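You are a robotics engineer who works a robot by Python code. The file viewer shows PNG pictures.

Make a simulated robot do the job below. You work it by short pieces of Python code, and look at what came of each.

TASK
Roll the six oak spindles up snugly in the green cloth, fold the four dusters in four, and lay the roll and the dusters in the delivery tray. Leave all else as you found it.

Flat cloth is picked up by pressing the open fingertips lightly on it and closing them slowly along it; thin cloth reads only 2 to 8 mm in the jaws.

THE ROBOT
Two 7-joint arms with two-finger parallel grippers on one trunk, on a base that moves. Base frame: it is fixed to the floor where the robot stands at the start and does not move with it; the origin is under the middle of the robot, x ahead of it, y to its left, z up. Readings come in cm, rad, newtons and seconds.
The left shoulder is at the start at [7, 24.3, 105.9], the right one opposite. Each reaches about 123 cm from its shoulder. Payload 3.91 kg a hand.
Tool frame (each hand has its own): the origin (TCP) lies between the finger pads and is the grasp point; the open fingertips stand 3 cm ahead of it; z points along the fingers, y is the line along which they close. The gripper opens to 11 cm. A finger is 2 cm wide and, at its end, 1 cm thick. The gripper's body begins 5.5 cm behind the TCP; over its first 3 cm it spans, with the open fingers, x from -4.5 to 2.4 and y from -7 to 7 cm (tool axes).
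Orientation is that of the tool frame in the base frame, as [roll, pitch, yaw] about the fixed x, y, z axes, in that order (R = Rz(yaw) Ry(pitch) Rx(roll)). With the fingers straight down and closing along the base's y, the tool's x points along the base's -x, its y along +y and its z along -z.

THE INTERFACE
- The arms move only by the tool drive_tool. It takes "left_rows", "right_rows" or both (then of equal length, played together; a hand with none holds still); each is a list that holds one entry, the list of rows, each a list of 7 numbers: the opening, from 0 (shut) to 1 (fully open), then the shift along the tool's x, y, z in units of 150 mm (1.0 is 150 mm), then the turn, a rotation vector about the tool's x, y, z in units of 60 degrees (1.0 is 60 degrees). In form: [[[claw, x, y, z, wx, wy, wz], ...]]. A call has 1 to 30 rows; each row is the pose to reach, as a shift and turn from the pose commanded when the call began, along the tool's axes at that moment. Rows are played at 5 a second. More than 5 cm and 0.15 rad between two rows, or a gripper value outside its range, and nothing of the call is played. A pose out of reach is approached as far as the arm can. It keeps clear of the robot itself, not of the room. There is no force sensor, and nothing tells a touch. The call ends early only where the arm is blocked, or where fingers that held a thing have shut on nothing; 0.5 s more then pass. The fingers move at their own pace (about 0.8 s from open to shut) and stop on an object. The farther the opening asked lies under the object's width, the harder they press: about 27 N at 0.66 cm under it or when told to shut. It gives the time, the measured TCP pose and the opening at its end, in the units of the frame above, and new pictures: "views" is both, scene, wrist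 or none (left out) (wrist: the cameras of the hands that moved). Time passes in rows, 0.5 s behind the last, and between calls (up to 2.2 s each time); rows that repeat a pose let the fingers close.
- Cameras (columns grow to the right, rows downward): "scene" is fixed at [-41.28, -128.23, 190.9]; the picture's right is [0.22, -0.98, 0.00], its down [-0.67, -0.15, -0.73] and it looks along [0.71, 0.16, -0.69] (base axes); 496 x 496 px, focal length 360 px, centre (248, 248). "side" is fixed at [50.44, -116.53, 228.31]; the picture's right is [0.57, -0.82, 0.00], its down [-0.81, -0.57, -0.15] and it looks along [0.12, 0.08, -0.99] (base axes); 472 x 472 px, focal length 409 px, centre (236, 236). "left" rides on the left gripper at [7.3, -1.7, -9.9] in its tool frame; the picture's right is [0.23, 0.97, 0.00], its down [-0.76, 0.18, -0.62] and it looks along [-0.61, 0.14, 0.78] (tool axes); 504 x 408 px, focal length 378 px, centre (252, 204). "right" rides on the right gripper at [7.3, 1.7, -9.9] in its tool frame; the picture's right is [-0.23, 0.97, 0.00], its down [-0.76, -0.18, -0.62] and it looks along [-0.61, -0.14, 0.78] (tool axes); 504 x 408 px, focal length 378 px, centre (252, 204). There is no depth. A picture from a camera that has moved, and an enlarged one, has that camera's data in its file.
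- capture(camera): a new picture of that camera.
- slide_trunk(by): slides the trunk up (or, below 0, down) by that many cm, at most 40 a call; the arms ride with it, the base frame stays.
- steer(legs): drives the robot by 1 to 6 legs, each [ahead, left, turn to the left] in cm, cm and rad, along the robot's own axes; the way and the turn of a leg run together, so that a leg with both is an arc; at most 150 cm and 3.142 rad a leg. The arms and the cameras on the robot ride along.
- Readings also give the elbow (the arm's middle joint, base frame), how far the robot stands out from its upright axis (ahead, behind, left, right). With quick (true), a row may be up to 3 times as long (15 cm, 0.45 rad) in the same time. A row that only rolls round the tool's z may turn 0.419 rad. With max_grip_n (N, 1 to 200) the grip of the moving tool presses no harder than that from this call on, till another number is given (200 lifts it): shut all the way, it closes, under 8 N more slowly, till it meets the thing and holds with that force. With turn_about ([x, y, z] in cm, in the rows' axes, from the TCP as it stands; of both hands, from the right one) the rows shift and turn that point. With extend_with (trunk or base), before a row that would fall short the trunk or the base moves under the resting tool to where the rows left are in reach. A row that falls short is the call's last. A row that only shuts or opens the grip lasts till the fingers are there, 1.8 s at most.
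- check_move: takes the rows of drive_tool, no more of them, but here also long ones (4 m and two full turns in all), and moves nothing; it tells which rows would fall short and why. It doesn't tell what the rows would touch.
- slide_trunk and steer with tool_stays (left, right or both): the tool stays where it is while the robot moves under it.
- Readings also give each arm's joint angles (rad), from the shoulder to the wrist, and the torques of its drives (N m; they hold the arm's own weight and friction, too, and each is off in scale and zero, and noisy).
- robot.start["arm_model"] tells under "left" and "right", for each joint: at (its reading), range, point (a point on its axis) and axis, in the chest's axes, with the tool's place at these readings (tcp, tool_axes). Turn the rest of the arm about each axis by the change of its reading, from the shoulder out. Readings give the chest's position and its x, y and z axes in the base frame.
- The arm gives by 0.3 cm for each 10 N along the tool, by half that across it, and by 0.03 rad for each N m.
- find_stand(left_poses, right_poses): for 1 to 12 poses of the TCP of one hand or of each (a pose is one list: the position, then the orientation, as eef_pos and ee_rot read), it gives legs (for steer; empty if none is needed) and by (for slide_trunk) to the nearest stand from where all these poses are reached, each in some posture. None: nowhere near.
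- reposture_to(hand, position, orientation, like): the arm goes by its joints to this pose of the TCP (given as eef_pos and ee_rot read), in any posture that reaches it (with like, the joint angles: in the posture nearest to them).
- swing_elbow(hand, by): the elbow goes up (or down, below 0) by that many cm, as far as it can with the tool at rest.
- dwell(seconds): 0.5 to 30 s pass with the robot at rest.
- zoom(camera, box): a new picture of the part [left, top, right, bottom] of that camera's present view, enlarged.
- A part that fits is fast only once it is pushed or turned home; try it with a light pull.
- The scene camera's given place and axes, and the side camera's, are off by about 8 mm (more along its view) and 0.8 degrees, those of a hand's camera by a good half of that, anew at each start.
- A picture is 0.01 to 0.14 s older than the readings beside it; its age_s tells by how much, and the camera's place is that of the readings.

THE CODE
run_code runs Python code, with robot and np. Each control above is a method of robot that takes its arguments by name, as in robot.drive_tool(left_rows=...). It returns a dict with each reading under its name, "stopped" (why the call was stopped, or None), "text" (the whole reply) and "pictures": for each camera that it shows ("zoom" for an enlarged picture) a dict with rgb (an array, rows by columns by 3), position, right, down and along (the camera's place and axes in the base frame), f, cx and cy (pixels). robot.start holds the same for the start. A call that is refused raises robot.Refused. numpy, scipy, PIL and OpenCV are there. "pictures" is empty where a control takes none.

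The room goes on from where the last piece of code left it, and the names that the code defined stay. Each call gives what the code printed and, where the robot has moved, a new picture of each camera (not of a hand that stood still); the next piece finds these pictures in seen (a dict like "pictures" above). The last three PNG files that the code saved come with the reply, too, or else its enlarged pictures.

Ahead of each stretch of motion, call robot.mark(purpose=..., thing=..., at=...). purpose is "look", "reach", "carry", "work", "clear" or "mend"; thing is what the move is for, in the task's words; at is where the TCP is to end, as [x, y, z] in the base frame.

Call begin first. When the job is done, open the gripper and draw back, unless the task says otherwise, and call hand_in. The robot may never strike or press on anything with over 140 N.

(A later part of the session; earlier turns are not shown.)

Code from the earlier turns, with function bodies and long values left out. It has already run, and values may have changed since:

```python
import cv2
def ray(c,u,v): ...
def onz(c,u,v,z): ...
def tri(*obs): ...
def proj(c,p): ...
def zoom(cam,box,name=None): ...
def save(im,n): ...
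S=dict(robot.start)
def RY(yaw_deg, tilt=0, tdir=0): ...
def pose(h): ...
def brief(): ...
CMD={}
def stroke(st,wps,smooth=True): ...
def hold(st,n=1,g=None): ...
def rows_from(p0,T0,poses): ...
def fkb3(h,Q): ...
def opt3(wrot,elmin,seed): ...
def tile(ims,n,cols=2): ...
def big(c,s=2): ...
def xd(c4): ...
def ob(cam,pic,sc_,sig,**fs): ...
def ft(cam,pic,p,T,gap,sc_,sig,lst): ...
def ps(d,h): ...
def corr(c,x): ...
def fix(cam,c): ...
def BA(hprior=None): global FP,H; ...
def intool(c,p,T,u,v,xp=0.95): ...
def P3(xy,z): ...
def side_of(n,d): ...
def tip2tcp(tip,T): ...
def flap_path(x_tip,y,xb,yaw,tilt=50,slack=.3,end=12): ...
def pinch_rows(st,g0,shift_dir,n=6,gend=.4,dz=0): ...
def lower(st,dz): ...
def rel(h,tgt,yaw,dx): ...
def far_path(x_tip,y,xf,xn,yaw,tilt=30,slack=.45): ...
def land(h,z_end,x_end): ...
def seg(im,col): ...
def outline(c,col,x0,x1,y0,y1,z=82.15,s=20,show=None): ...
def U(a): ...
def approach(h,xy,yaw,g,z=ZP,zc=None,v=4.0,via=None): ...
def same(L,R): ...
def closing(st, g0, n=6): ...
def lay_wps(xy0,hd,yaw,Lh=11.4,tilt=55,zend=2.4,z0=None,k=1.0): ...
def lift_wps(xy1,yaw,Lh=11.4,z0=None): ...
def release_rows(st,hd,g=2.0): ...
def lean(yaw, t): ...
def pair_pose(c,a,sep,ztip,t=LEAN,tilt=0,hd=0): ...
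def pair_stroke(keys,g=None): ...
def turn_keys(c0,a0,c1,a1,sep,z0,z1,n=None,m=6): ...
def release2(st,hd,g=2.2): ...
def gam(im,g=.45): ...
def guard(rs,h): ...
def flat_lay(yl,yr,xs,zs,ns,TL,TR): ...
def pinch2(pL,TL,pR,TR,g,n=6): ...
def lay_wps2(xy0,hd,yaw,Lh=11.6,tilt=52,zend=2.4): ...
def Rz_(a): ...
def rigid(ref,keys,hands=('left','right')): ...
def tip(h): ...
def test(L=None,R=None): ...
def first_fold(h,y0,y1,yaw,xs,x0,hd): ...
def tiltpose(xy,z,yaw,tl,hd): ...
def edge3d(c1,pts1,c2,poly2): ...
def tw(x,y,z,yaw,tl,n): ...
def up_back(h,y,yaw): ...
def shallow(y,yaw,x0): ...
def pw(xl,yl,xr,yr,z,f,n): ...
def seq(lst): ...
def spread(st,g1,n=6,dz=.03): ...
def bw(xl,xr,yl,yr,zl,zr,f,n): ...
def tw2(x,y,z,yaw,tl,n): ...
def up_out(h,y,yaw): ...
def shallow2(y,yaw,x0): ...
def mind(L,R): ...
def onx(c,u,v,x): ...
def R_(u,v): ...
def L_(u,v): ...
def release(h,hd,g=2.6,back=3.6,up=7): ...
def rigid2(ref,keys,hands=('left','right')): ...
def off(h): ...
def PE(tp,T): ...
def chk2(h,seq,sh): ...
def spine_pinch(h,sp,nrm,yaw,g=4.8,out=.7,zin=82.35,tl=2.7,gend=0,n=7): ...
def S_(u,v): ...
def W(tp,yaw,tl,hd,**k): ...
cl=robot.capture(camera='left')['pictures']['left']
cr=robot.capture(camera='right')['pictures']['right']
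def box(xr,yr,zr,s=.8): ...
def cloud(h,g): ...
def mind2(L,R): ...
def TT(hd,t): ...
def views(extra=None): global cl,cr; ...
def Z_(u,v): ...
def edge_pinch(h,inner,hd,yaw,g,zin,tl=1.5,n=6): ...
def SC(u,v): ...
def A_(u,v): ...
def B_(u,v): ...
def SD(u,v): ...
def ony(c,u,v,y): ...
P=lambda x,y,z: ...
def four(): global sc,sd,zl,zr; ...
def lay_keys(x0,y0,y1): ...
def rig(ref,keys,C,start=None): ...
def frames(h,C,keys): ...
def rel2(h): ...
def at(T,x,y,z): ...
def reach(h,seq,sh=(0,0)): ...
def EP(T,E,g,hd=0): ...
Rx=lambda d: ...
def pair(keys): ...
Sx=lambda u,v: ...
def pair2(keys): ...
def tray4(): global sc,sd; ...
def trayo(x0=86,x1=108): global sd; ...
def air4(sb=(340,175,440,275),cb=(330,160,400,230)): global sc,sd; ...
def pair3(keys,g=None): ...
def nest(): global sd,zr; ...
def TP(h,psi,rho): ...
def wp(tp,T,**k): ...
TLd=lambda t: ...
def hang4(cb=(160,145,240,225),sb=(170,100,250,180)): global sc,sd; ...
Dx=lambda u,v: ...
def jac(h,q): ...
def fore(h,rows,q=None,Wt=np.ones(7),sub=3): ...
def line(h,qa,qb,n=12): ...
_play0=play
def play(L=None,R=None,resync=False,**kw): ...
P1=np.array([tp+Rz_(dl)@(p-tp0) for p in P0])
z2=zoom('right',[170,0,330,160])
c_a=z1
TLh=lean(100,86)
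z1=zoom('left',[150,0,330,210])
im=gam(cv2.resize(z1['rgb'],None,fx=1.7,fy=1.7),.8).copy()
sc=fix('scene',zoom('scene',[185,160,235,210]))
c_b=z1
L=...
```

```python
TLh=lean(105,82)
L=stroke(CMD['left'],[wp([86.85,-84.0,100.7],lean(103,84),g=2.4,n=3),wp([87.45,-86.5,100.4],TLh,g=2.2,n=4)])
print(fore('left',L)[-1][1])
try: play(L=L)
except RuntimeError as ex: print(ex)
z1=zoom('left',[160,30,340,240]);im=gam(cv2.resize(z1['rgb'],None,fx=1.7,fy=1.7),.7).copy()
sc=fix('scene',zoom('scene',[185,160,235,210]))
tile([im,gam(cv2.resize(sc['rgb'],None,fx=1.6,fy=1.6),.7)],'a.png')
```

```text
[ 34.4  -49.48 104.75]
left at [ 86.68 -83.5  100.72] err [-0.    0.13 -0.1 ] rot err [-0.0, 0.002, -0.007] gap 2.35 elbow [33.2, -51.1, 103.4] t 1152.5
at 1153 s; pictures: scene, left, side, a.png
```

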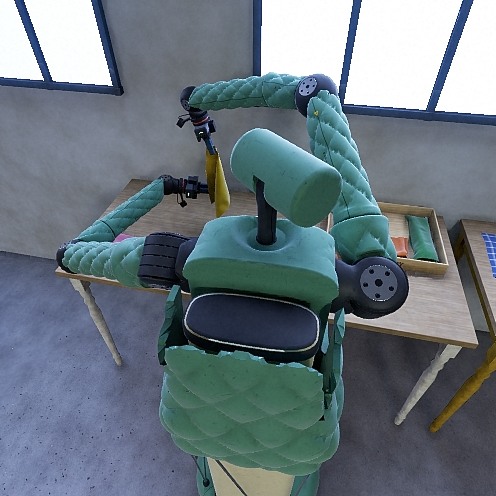

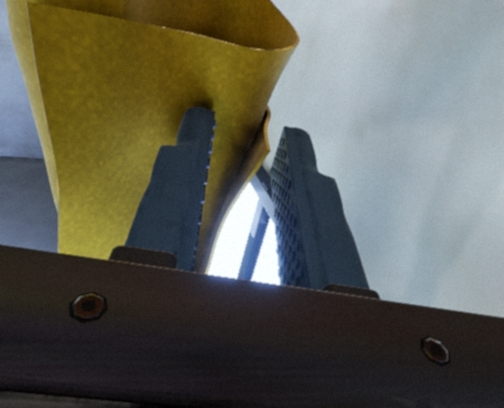

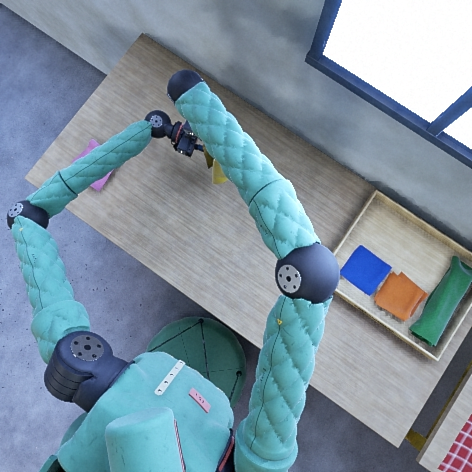

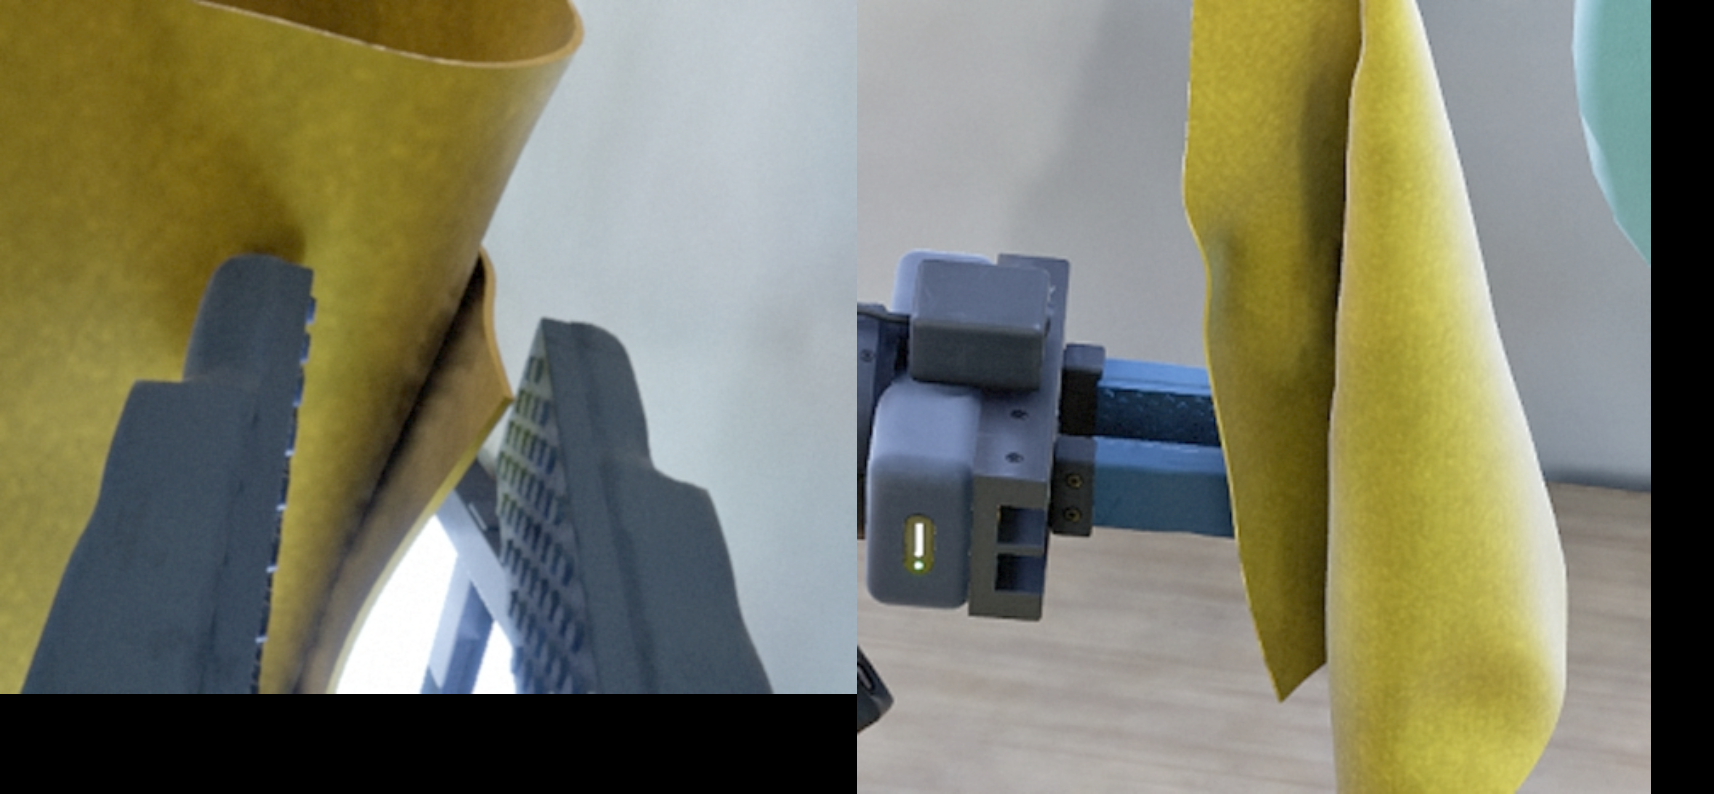

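```python
c_c=z1;pL,TLm=pose('left')
def tool(h,p): 
    a,T=pose(h);return T.T@(np.array(p)-a)
for uv in((510,400),(490,320),(482,250)):
    print(uv,[(onz(c_c,uv[0]/1.7,uv[1]/1.7,z).round(1).tolist(),tool('left',onz(c_c,uv[0]/1.7,uv[1]/1.7,z)).round(1).tolist()) for z in(98.8,99.1,99.4)])
# top edge on the flap's plane (tool y = const)
def ontool(h,c,u,v,ax,val):
    a,T=pose(h);o,d=ray(c,u,v);o=T.T@(o-a);d=T.T@d;return o+d*(val-o[ax])/d[ax]
for uv in((510,400),(440,500),(390,570),(345,650)):
    print(uv,[ontool('left',c_c,uv[0]/1.7,uv[1]/1.7,0,x).round(2).tolist() for x in(2,1,0,-1)])
save(gam(cv2.resize(robot.capture(camera='left')['pictures']['left']['rgb'],None,fx=2.5,fy=2.5),.7),'a.png')
```

```text
(510, 400) [([86.8, -83.1, 98.8], [2.0, 0.2, -0.1]), ([87.2, -83.8, 99.1], [1.5, 0.4, 0.6]), ([87.5, -84.5, 99.4], [1.1, 0.5, 1.3])]
(490, 320) [([87.3, -85.1, 98.8], [1.7, 0.2, 2.0]), ([87.7, -86.0, 99.1], [1.2, 0.4, 2.8]), ([88.1, -86.8, 99.4], [0.8, 0.5, 3.7])]
(482, 250) [([88.0, -87.6, 98.8], [1.3, 0.3, 4.5]), ([88.5, -88.6, 99.1], [0.9, 0.4, 5.6]), ([88.9, -89.7, 99.4], [0.4, 0.6, 6.6])]
(510, 400) [[2.0, 0.22, -0.19], [1.0, 0.58, 1.6], [0.0, 0.94, 3.38], [-1.0, 1.31, 5.17]]
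(440, 500) [[2.0, -0.42, -1.91], [1.0, -0.17, -0.45], [0.0, 0.07, 1.01], [-1.0, 0.31, 2.47]]
(390, 570) [[2.0, -0.78, -2.87], [1.0, -0.6, -1.59], [0.0, -0.43, -0.31], [-1.0, -0.26, 0.97]]
(345, 650) [[2.0, -1.04, -3.77], [1.0, -0.92, -2.66], [0.0, -0.8, -1.55], [-1.0, -0.68, -0.44]]
at 1153 s; pictures: a.png
```

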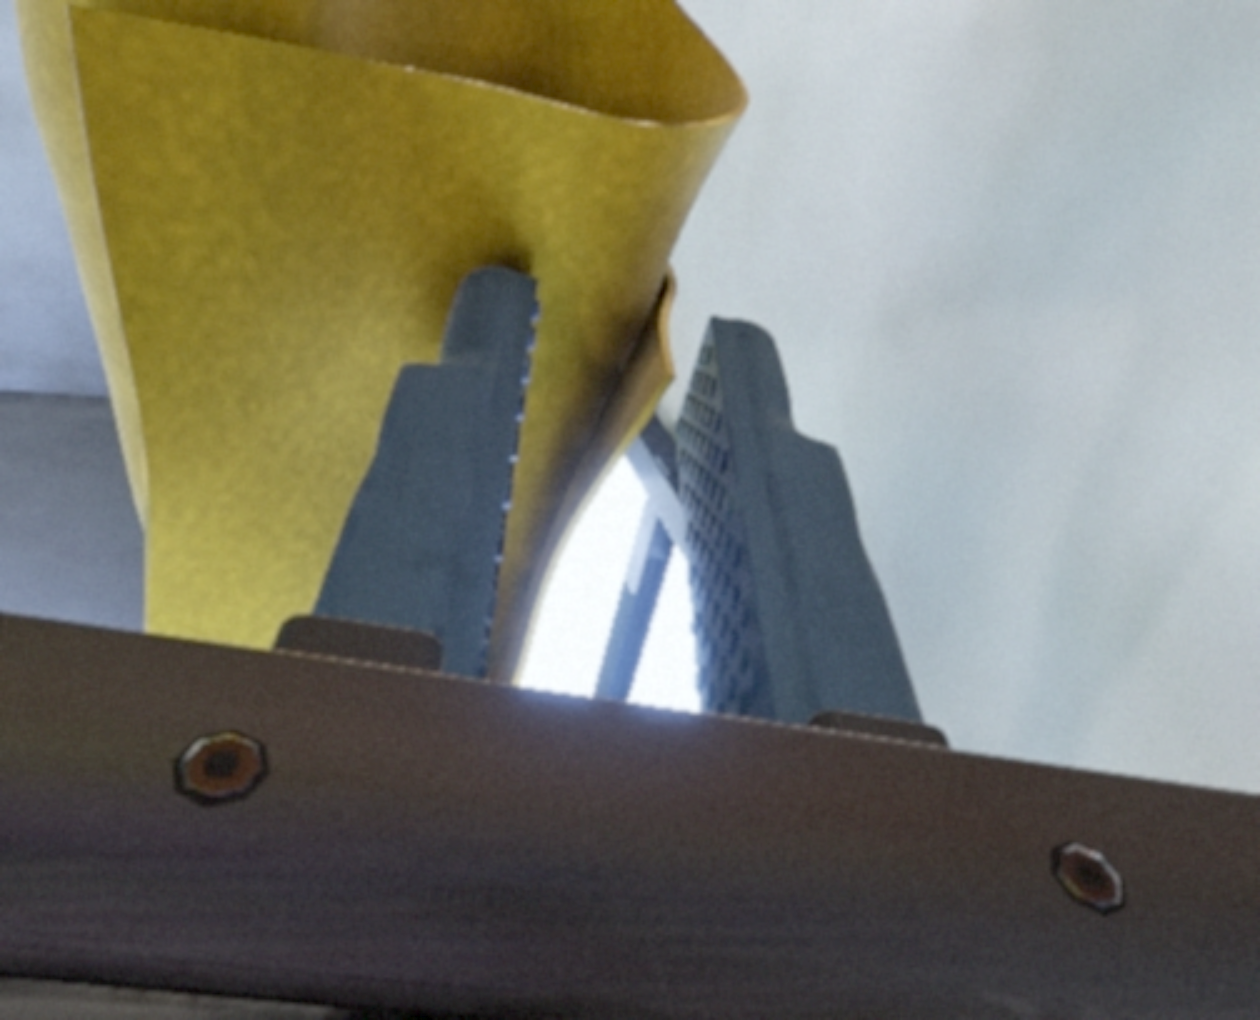

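```python
T=CMD['left'][1]
L=stroke(CMD['left'],[dict(d=T@np.array([0,.35,-.1]),g=1.0,n=3),dict(d=T@np.array([0,.1,0]),g=0,n=2)],smooth=False);L+=hold(L[-1],1)
try: _play0(L=L,resync=False)
except RuntimeError as ex: print(ex)
z1=zoom('left',[160,30,340,240]);im=gam(cv2.resize(z1['rgb'],None,fx=1.7,fy=1.7),.7).copy()
sc=fix('scene',zoom('scene',[185,160,235,210]))
tile([im,gam(cv2.resize(sc['rgb'],None,fx=1.6,fy=1.6),.7)],'a.png')
print(tip('left'),tip('right'),np.linalg.norm(tip('left')-tip('right')))
```

```text
left at [ 87.04 -83.32 100.75] err [-0.05  0.1  -0.08] rot err [-0.001, 0.004, 0.002] gap 0.2 elbow [33.3, -51.2, 103.3] t 1155.5
[ 87.86 -86.29 100.41] [ 84.  -87.  119.5] 19.48532351290856
at 1156 s; pictures: scene, left, side, a.png
```

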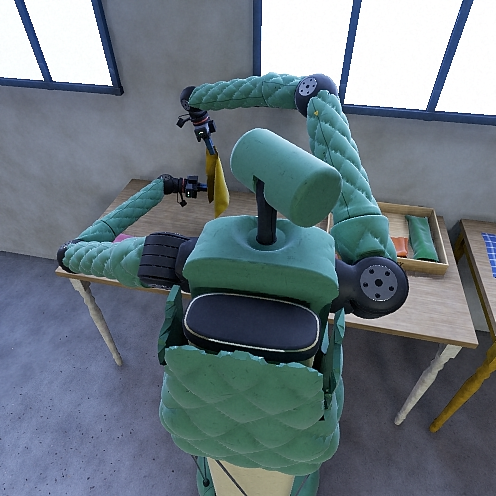

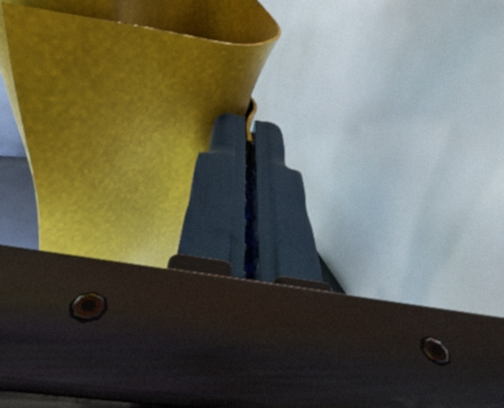

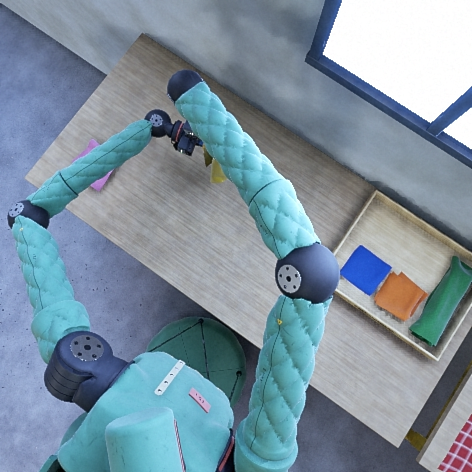

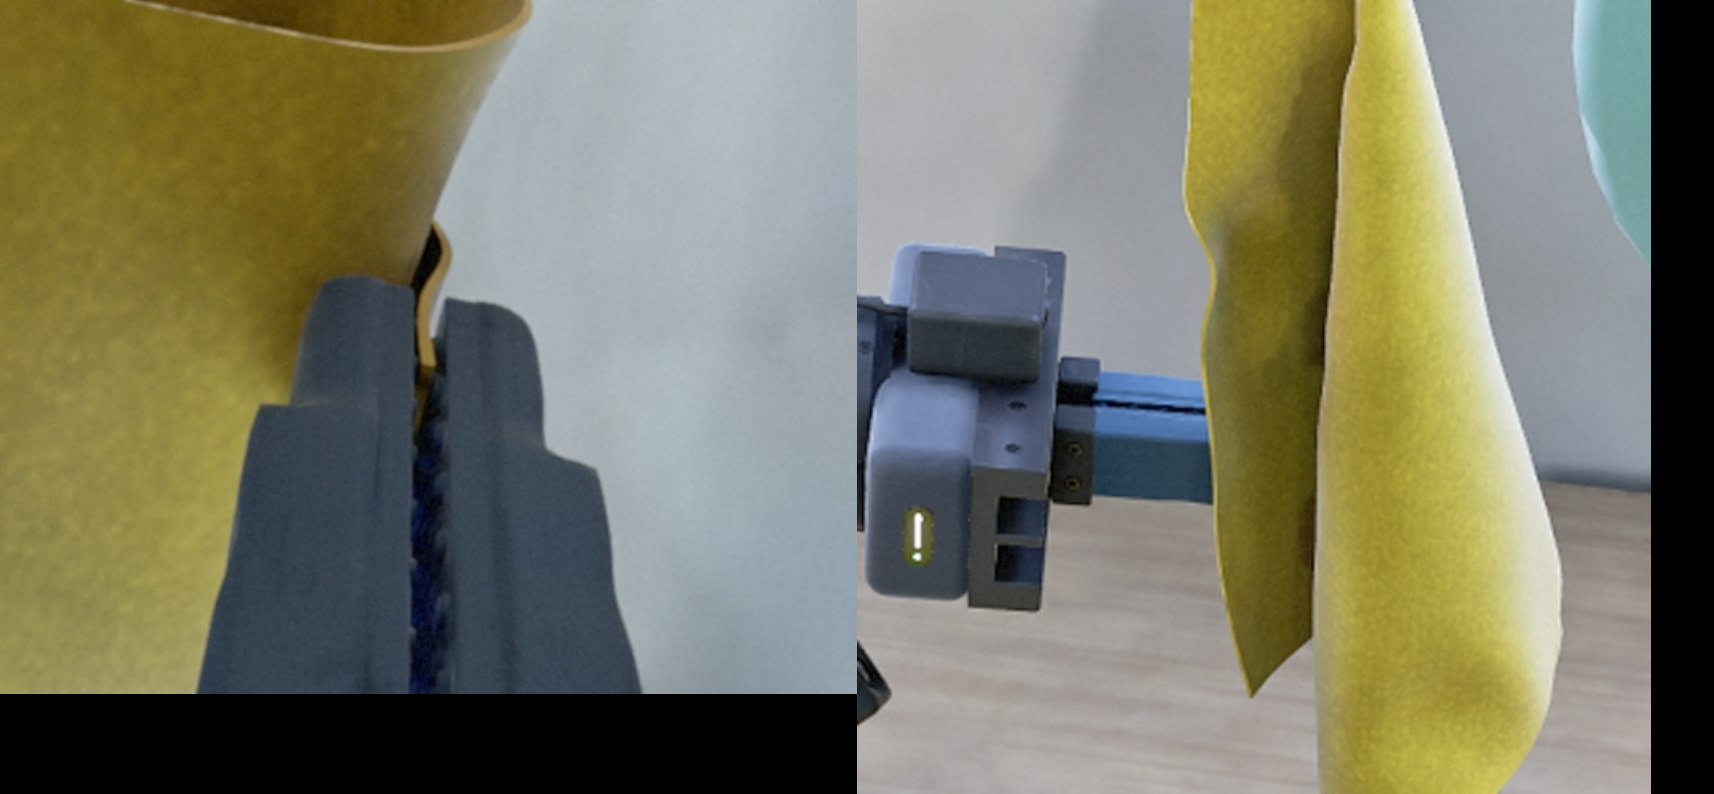

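```python
m0=(tip('left')+tip('right'))/2;d0=tip('left')-tip('right');a0=np.degrees(np.arctan2(d0[1],d0[0]));b0=np.degrees(np.arcsin(d0[2]/np.linalg.norm(d0)))
m1=np.array([85,-99,109.]);WL=[];WR=[]
N=12
for k,t in enumerate(np.linspace(0,1,N+1)[1:]):
    yR=-259+259*t
    al=np.interp(t,[0,.2,.45,1],[a0,52,100,180]);be=np.interp(t,[0,.2,.45,.85,1],[b0,-72,-48,-3,5.5])
    yL=np.interp(t,[0,.2,.45,1],[105,103,118,180]);ln=np.interp(t,[0,.2,.45,.85,1],[82,74,50,7,0])
    sep=np.interp(t,[0,.5,1],[19.4,19.3,20.3])
    d=np.r_[U(al)*np.cos(np.radians(be)),np.sin(np.radians(be))]
    m=m0+(m1-m0)*t**1.5+[0,0,4*np.sin(np.pi*t)]
    lr=np.interp(t,[0,1],[15,15]);n=3.8 if k in(0,N-1) else 3
    WL.append(wp(m+d*sep/2,lean(yL,ln),n=n));WR.append(wp(m-d*sep/2,lean(yR,lr),n=n))
L=stroke(CMD['left'],WL);R=stroke(CMD['right'],WR);print(mind2(L,R));test(L,R)
for h,r in(('left',L),('right',R)):
    o=fore(h,r);print(h,[(round(x[1][2]),round(x[0][4],1),round(x[0][5],1),round(x[0][6],1)) for x in o[::4]])
print([(r[0]+3*r[1][:,2]).round(1).tolist() for r in R[::4]])
```

```text
(11.95, 36, [-5.5, -3.5, -7.5], [-5.5, 3.5, -7.5])
left 40 rows; max step 1.18 0.075
right 40 rows; max step 0.98 0.124
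every row is in reach
left [(102, np.float64(2.5), np.float64(-1.0), np.float64(-1.4)), (104, np.float64(2.4), np.float64(-1.0), np.float64(-1.3)), (106, np.float64(2.3), np.float64(-1.0), np.float64(-1.3)), (110, np.float64(2.2), np.float64(-0.9), np.float64(-1.0)), (114, np.float64(1.9), np.float64(-0.9), np.float64(-0.7)), (117, np.float64(1.6), np.float64(-1.0), np.float64(-0.3)), (118, np.float64(1.4), np.float64(-1.3), np.float64(0.1)), (118, np.float64(1.4), np.float64(-1.5), np.float64(0.4)), (118, np.float64(1.4), np.float64(-1.8), np.float64(0.8)), (117, np.float64(1.5), np.float64(-1.9), np.float64(1.0))]
right [(152, np.float64(2.2), np.float64(-1.5), np.float64(2.5)), (154, np.float64(2.1), np.float64(-1.4), np.float64(2.2)), (155, np.float64(2.0), np.float64(-1.3), np.float64(1.8)), (154, np.float64(1.9), np.float64(-1.3), np.float64(1.4)), (150, np.float64(1.8), np.float64(-1.2), np.float64(0.9)), (146, np.float64(1.9), np.float64(-1.2), np.float64(0.3)), (141, np.float64(1.9), np.float64(-1.3), np.float64(-0.3)), (136, np.float64(2.0), np.float64(-1.4), np.float64(-0.9)), (133, np.float64(2.0), np.float64(-1.5), np.float64(-1.5)), (131, np.float64(1.9), np.float64(-1.6), np.float64(-1.9))]
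[[84.0, -87.1, 119.6], [83.8, -88.2, 120.4], [83.9, -90.2, 121.3], [84.5, -93.1, 121.6], [86.1, -96.0, 121.0], [88.3, -98.3, 119.7], [90.7, -99.8, 117.5], [93.0, -100.3, 114.6], [94.5, -100.0, 111.5], [95.0, -99.3, 109.1]]
at 1156 s; pictures: scene, side
```

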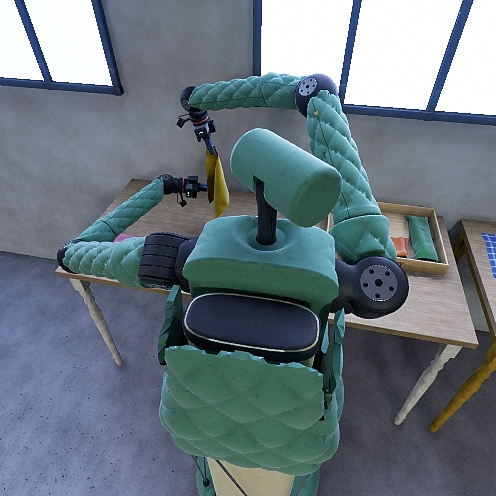

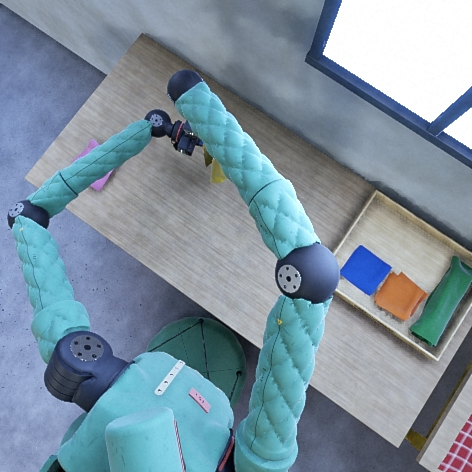

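```python
robot.mark(purpose='work',thing='yellow duster',at=L[-1][0].round(1).tolist())
try:
    _play0(L=L[:14],R=R[:14],resync=False)
    assert S['left_elbow'][2]>103 and S['left_finger_gap']>.1
    _play0(L=L[14:],R=R[14:],resync=False)
except (RuntimeError,AssertionError) as ex: print('EX',ex)
brief()
z3=fix('side',zoom('side',[185,115,275,205]))
views([gam(cv2.resize(z3['rgb'],None,fx=1.6,fy=1.6),.8)]);print(tip('left'),tip('right'))
```

```text
left at [ 85.81 -81.8  106.41] err [ 0.02 -0.03  0.01] rot err [0.001, -0.001, -0.003] gap 0.2 elbow [32.9, -47.2, 112.7] t 1159.9
right at [ 84.   -94.05 124.4 ] err [-0.01 -0.06  0.  ] rot err [0.002, 0.0, -0.003] gap 0.23 elbow [64.0, -142.5, 153.5] t 1159.9
left at [ 74.95 -98.89 112.85] err [ 0.05  0.11 -0.12] rot err [0.004, 0.002, -0.0] gap 0.2 elbow [51.1, -56.0, 122.1] t 1166.9
right at [ 95.95 -99.06 110.95] err [ 0.07 -0.06  0.03] rot err [-0.0, 0.002, 0.0] gap 0.23 elbow [70.6, -140.4, 131.3] t 1166.9
t 1166.9 stopped None base [9.14, -121.24, 0.026]
  left [74.95, -98.89, 112.85] [3.138, -0.002, -3.142] gap 0.2 elbow [51.1, -56.0, 122.1] q [1.403, 0.883, -1.253, 2.096, 1.56, -1.789, 1.168]
  right [95.95, -99.06, 110.95] [-3.142, 0.264, 0.0] gap 0.23 elbow [70.6, -140.4, 131.3] q [1.653, 0.01, -1.651, 1.018, 1.901, -1.674, -2.105]
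[ 74.9  -99.   109.97] [ 95.1  -99.   108.03]
at 1167 s; pictures: scene, right, left, side, b.png
```

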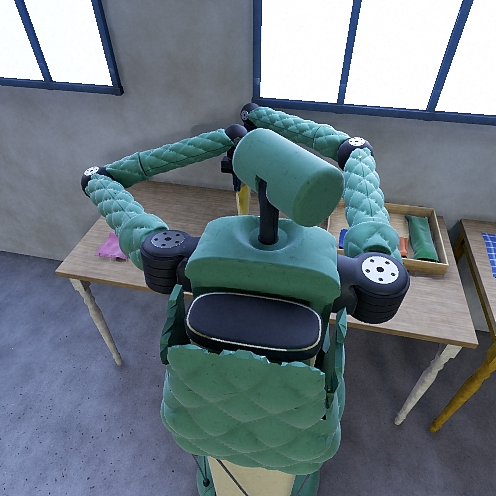

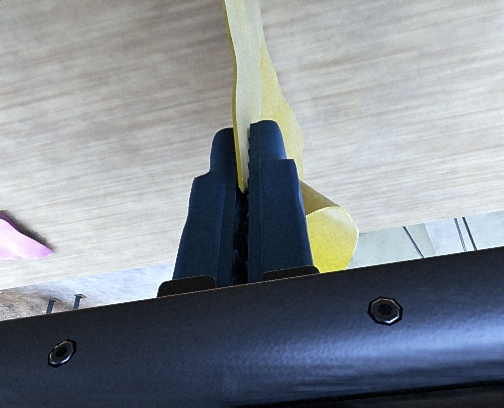

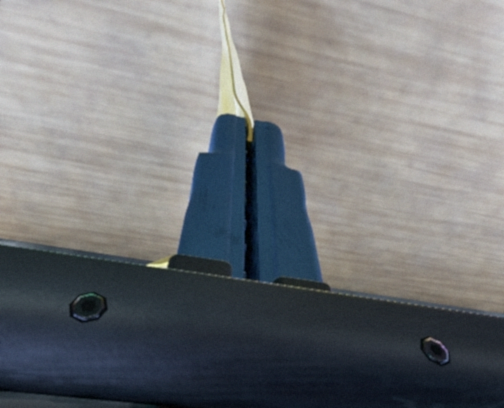

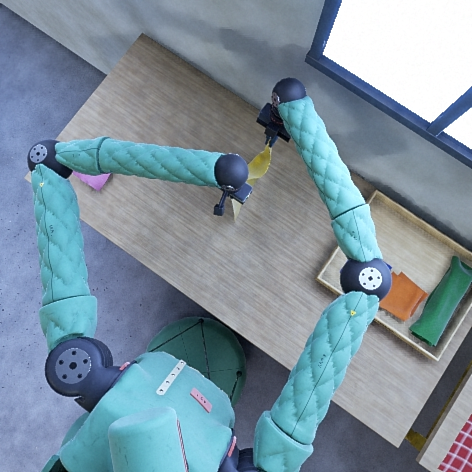

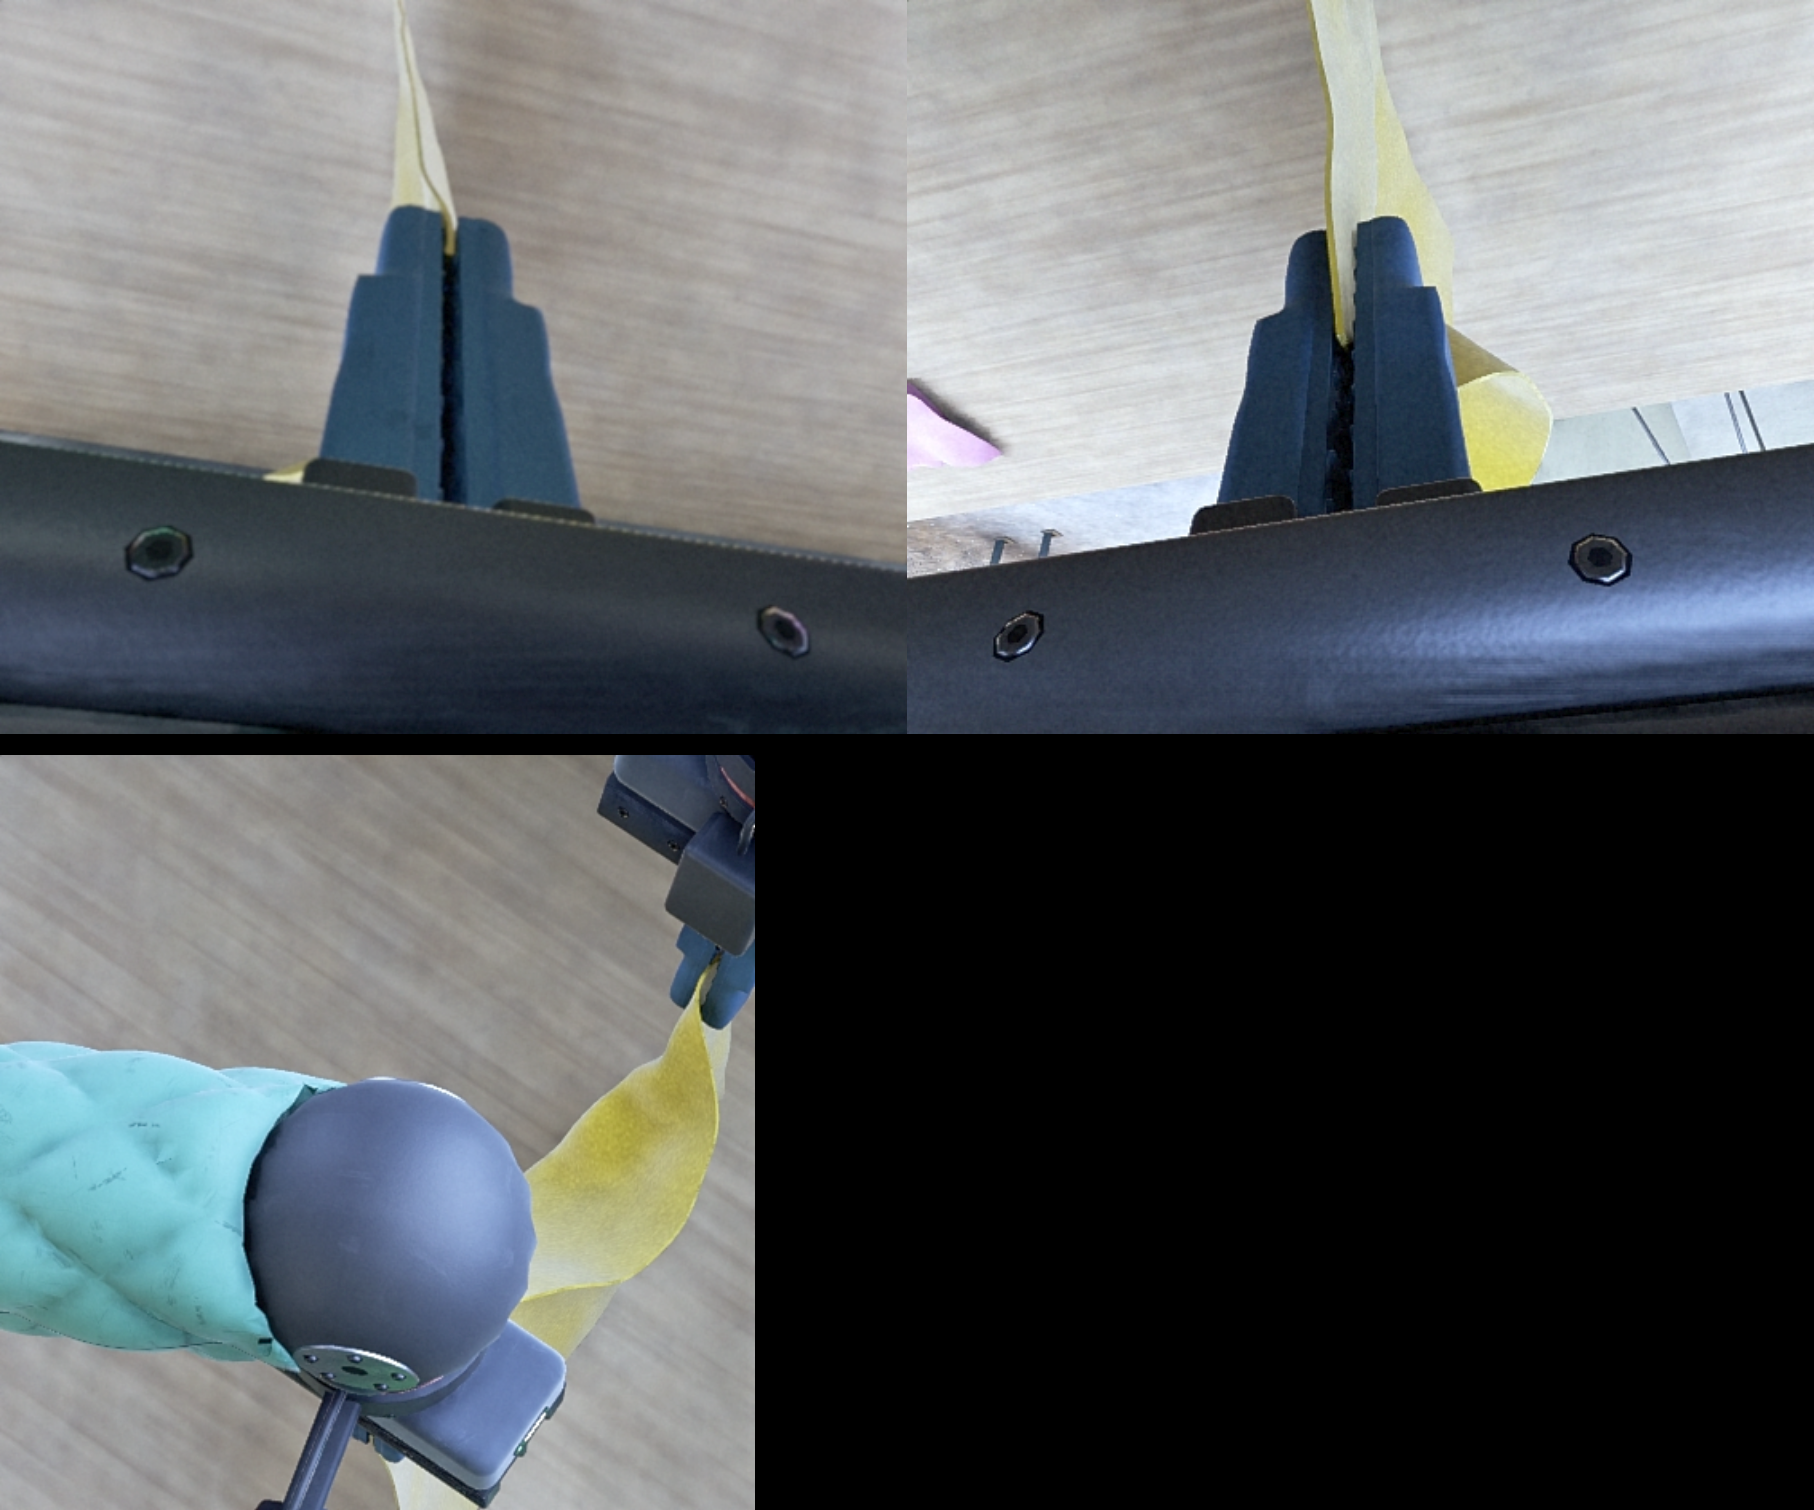

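```python
SDp=lambda u,v:(u/1.6,(v-755)/1.6)
E=[onz(z3,*SDp(*q),z) for q,z in(((715,960),112),((700,995),111.8),((707,1050),111.5),((718,1110),111.2),((703,1180),111),((670,1240),111),((620,1281),111),((560,1290),111.2),((525,1297),111.3))]
print(np.round(E,1))
print('hem',[onz(z3,*SDp(*q),85).round(1).tolist() for q in((730,1030),(668,1045),(600,1100),(530,1165))])
for uv in((1520,372),(1552,420),(1460,385)): print(uv,[onz(cr,*R_(*uv),z).round(1).tolist() for z in(110,111,112)])
zs=fix('side',zoom('side',[205,135,295,225]));zc=fix('scene',zoom('scene',[205,140,285,220]))
tile([gam(cv2.resize(i['rgb'],None,fx=1.7,fy=1.7),.8) for i in(zs,zc)],'a.png')
```

```text
[[  95.   -98.9  112. ]
 [  93.7  -99.2  111.8]
 [  92.3 -100.5  111.5]
 [  90.7 -102.   111.2]
 [  88.4 -103.   111. ]
 [  85.9 -103.3  111. ]
 [  83.6 -102.7  111. ]
 [  82.1 -101.2  111.2]
 [  81.1 -100.3  111.3]]
hem [[103.1, -97.1, 85.0], [100.9, -95.3, 85.0], [97.2, -94.3, 85.0], [93.0, -93.5, 85.0]]
(1520, 372) [[93.0, -102.1, 110.0], [94.5, -101.9, 111.0], [95.9, -101.8, 112.0]]
(1552, 420) [[90.7, -102.8, 110.0], [92.4, -102.5, 111.0], [94.1, -102.3, 112.0]]
(1460, 385) [[92.9, -100.7, 110.0], [94.4, -100.7, 111.0], [95.8, -100.7, 112.0]]
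at 1167 s; pictures: a.png
```

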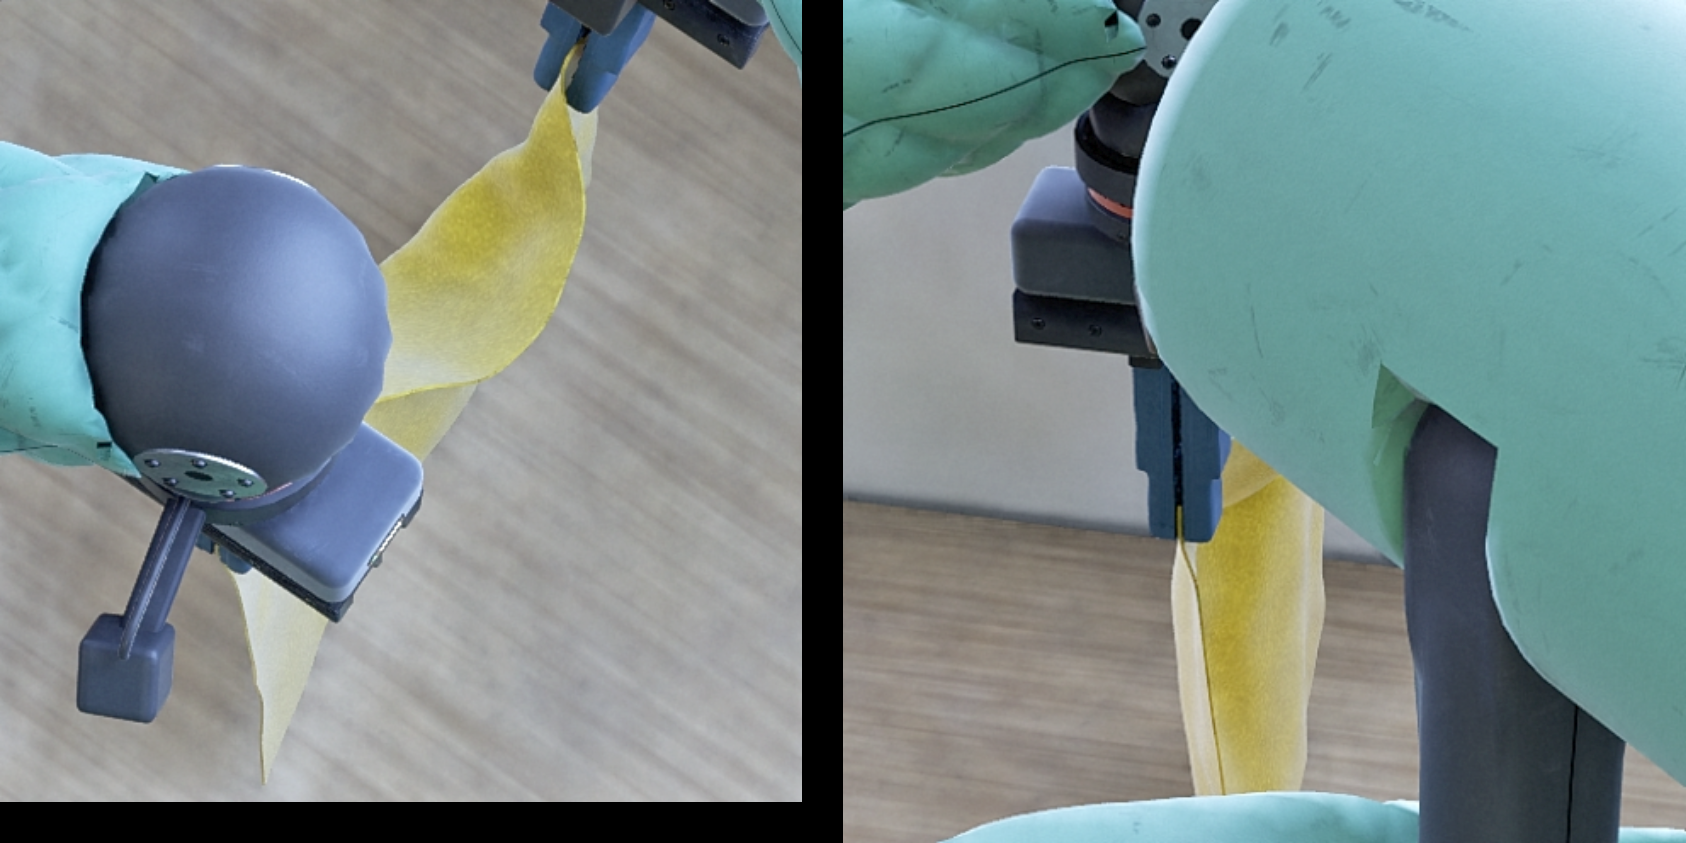

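```python
print([onz(zs,265/1.7,785/1.7,z).round(1).tolist() for z in(84,86)],[onz(zs,597/1.7,112/1.7,z).round(1).tolist() for z in(84,86)])
L=stroke(CMD['left'],[wp([73.8,-99,109.7],RY(180),n=5)]);R=stroke(CMD['right'],[wp([96.2,-99,107.4],lean(0,11),n=5)])
try: play(L=L,R=R)
except RuntimeError as ex: print(ex)
zs=fix('side',zoom('side',[195,125,295,225]));zc=fix('scene',zoom('scene',[205,140,285,220]))
views([gam(cv2.resize(i['rgb'],None,fx=1.5,fy=1.5),.8) for i in(zs,zc)])
```

```text
[[72.4, -101.9, 84.0], [72.1, -102.1, 86.0]] [[103.5, -96.9, 84.0], [102.7, -97.2, 86.0]]
left at [ 73.83 -98.91 112.57] err [ 0.03  0.09 -0.13] rot err [0.004, 0.002, -0.0] gap 0.2 elbow [50.7, -55.6, 121.9] t 1169.0
right at [ 96.81 -99.03 110.38] err [ 0.04 -0.03  0.04] rot err [0.004, 0.002, -0.001] gap 0.23 elbow [70.6, -140.7, 131.3] t 1169.0
at 1169 s; pictures: scene, right, left, side, b.png
```

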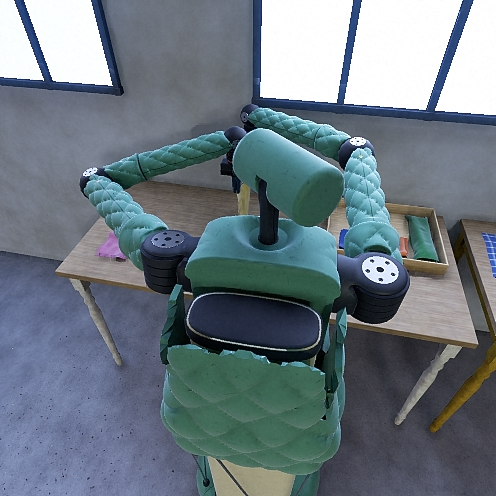

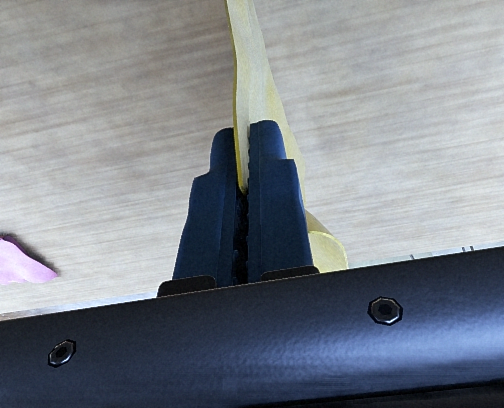

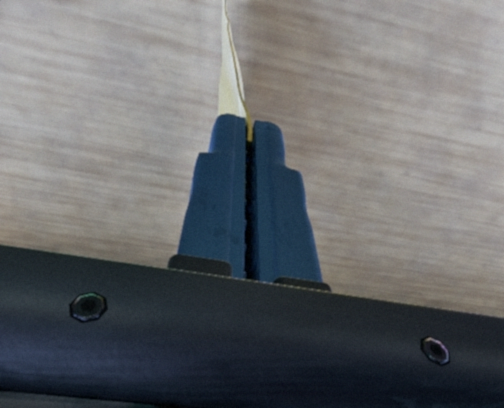

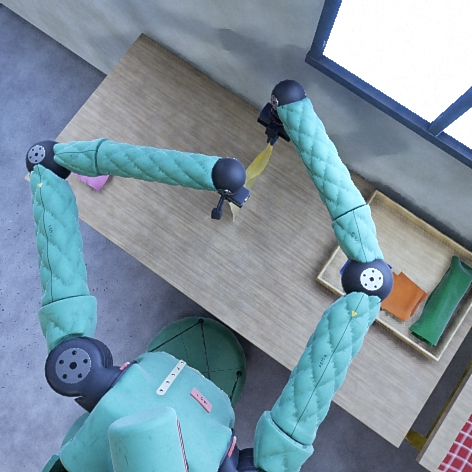

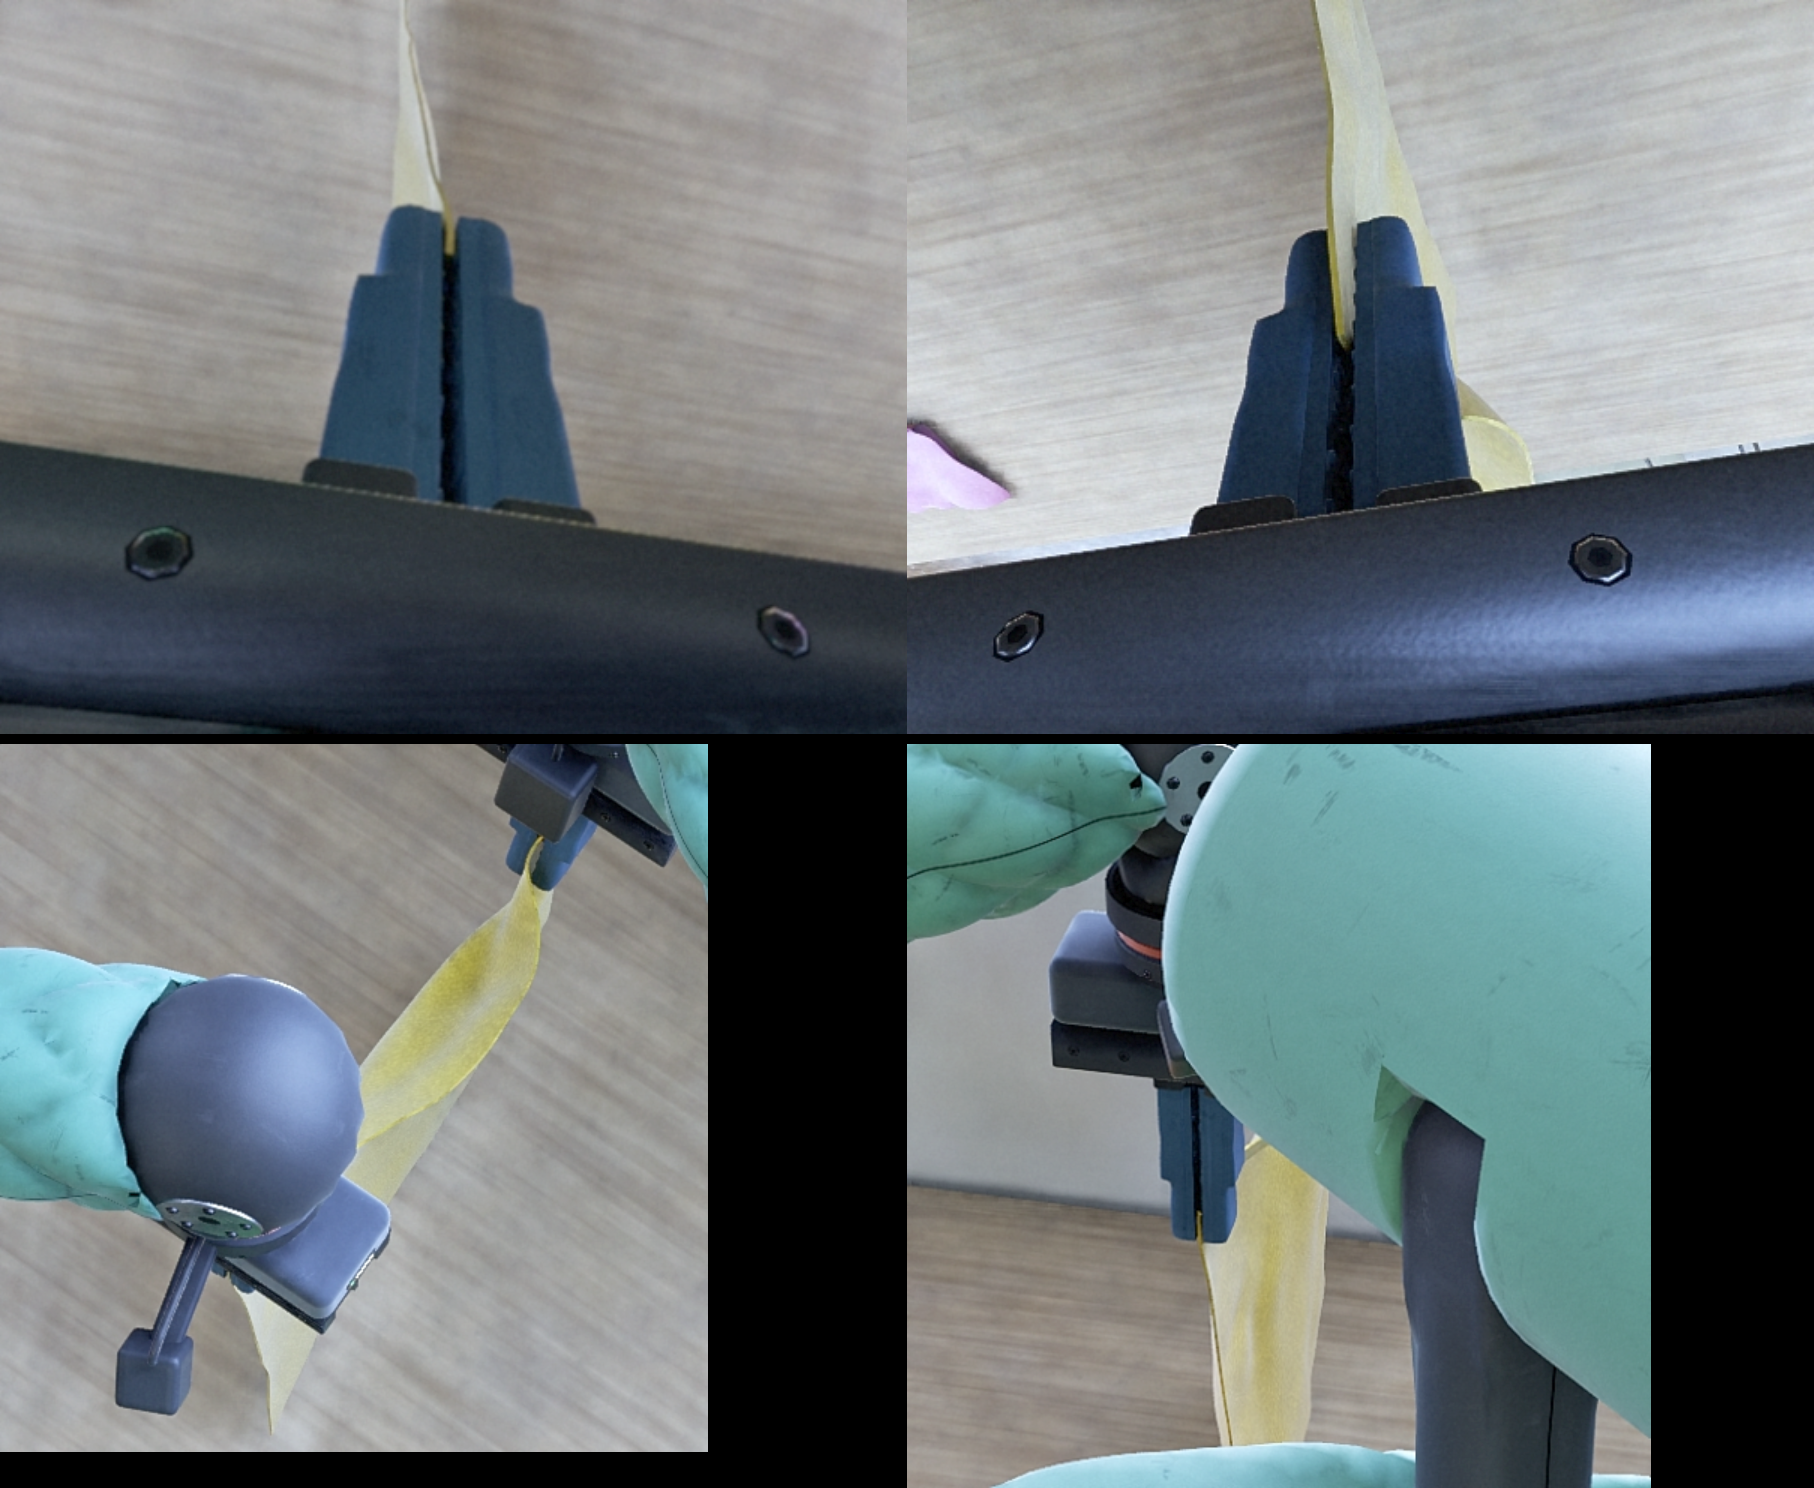

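```python
E=[onz(zs,*Dx(*q),z) for q,z in(((543,838),112),((528,868),111.6),((540,930),111.3),((533,985),111.2),((500,1033),111.2),((460,1085),111.2),((410,1115),111.2),((362,1143),111.2))]
print(np.round(E,1), np.linalg.norm(np.diff(E,axis=0),axis=1).sum(), E[0][0]-E[-1][0])
print('hem L',[onz(zs,*Dx(272,1436),z).round(1).tolist() for z in(83,85)],'hem R?',[onz(zs,*Dx(552,895),z).round(1).tolist() for z in(83,85)])
print('R corner in tool',ontool('right',cr,*R_(1345,348),1,0).round(2),'side',[ontool('right',cr,*R_(*q),1,0).round(2).tolist() for q in((1333,300),(1330,200),(1330,100))])
print('L corner in tool',ontool('left',cl,*L_(449,253),1,0).round(2))
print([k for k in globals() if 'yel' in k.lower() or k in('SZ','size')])
```

```text
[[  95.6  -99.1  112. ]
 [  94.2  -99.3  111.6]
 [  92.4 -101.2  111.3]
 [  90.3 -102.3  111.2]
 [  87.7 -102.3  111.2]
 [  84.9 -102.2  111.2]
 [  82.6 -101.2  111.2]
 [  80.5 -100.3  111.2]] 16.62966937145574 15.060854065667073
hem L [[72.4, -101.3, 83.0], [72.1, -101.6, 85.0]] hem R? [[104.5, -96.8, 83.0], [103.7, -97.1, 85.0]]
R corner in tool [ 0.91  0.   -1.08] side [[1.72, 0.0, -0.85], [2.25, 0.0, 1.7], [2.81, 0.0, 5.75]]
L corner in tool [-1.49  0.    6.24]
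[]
at 1169 s; pictures: none, as the robot has not moved
```

```python
K1=[(-100,104.9,0,2),(-103,103.2,-3,2),(-107,101,-6,2),(-112,97.2,-9,2.6),(-116.4,92.8,-8,2.6),(-118.9,90.0,-3,2.2),(-118.5,90.0,3,1.5),(-115.9,90.0,12,2.2),(-113.2,89.3,22,2.2)]
def TR_(t): return TT(90,t)@lean(0,11)
def TL_(t): return TT(90,t)@RY(180)
WR=[];WL=[]
for i,(y,z,t,n) in enumerate(K1):
    f=min(1,(i+1)/2)
    WR.append(wp([96.2+.4*f,y,z],TR_(t*.7),n=n))
    T=TL_(t);WL.append(wp(np.array([73.8-.5*f,y,z])-2.3*T[:,2],T,n=n))
R=stroke(CMD['right'],WR);L=stroke(CMD['left'],WL);print(mind2(L,R));test(L,R)
for h,r in(('left',L),('right',R)):
    o=fore(h,r);print(h,[(round(x[1][2]),round(float(x[0][5]),2)) for x in o[::3]])
```

```text
(13.64, 0, [-5.5, 3.5, -7.5], [-5.5, -3.5, -7.5])
left 22 rows; max step 2.41 0.075
right 22 rows; max step 2.36 0.053
every row is in reach
left [(121, -1.78), (120, -1.77), (118, -1.81), (116, -1.83), (113, -1.77), (111, -1.64), (109, -1.46), (108, -1.31)]
right [(131, -1.62), (129, -1.58), (127, -1.52), (125, -1.46), (123, -1.43), (123, -1.47), (124, -1.55), (124, -1.62)]
at 1169 s; pictures: scene, side
```

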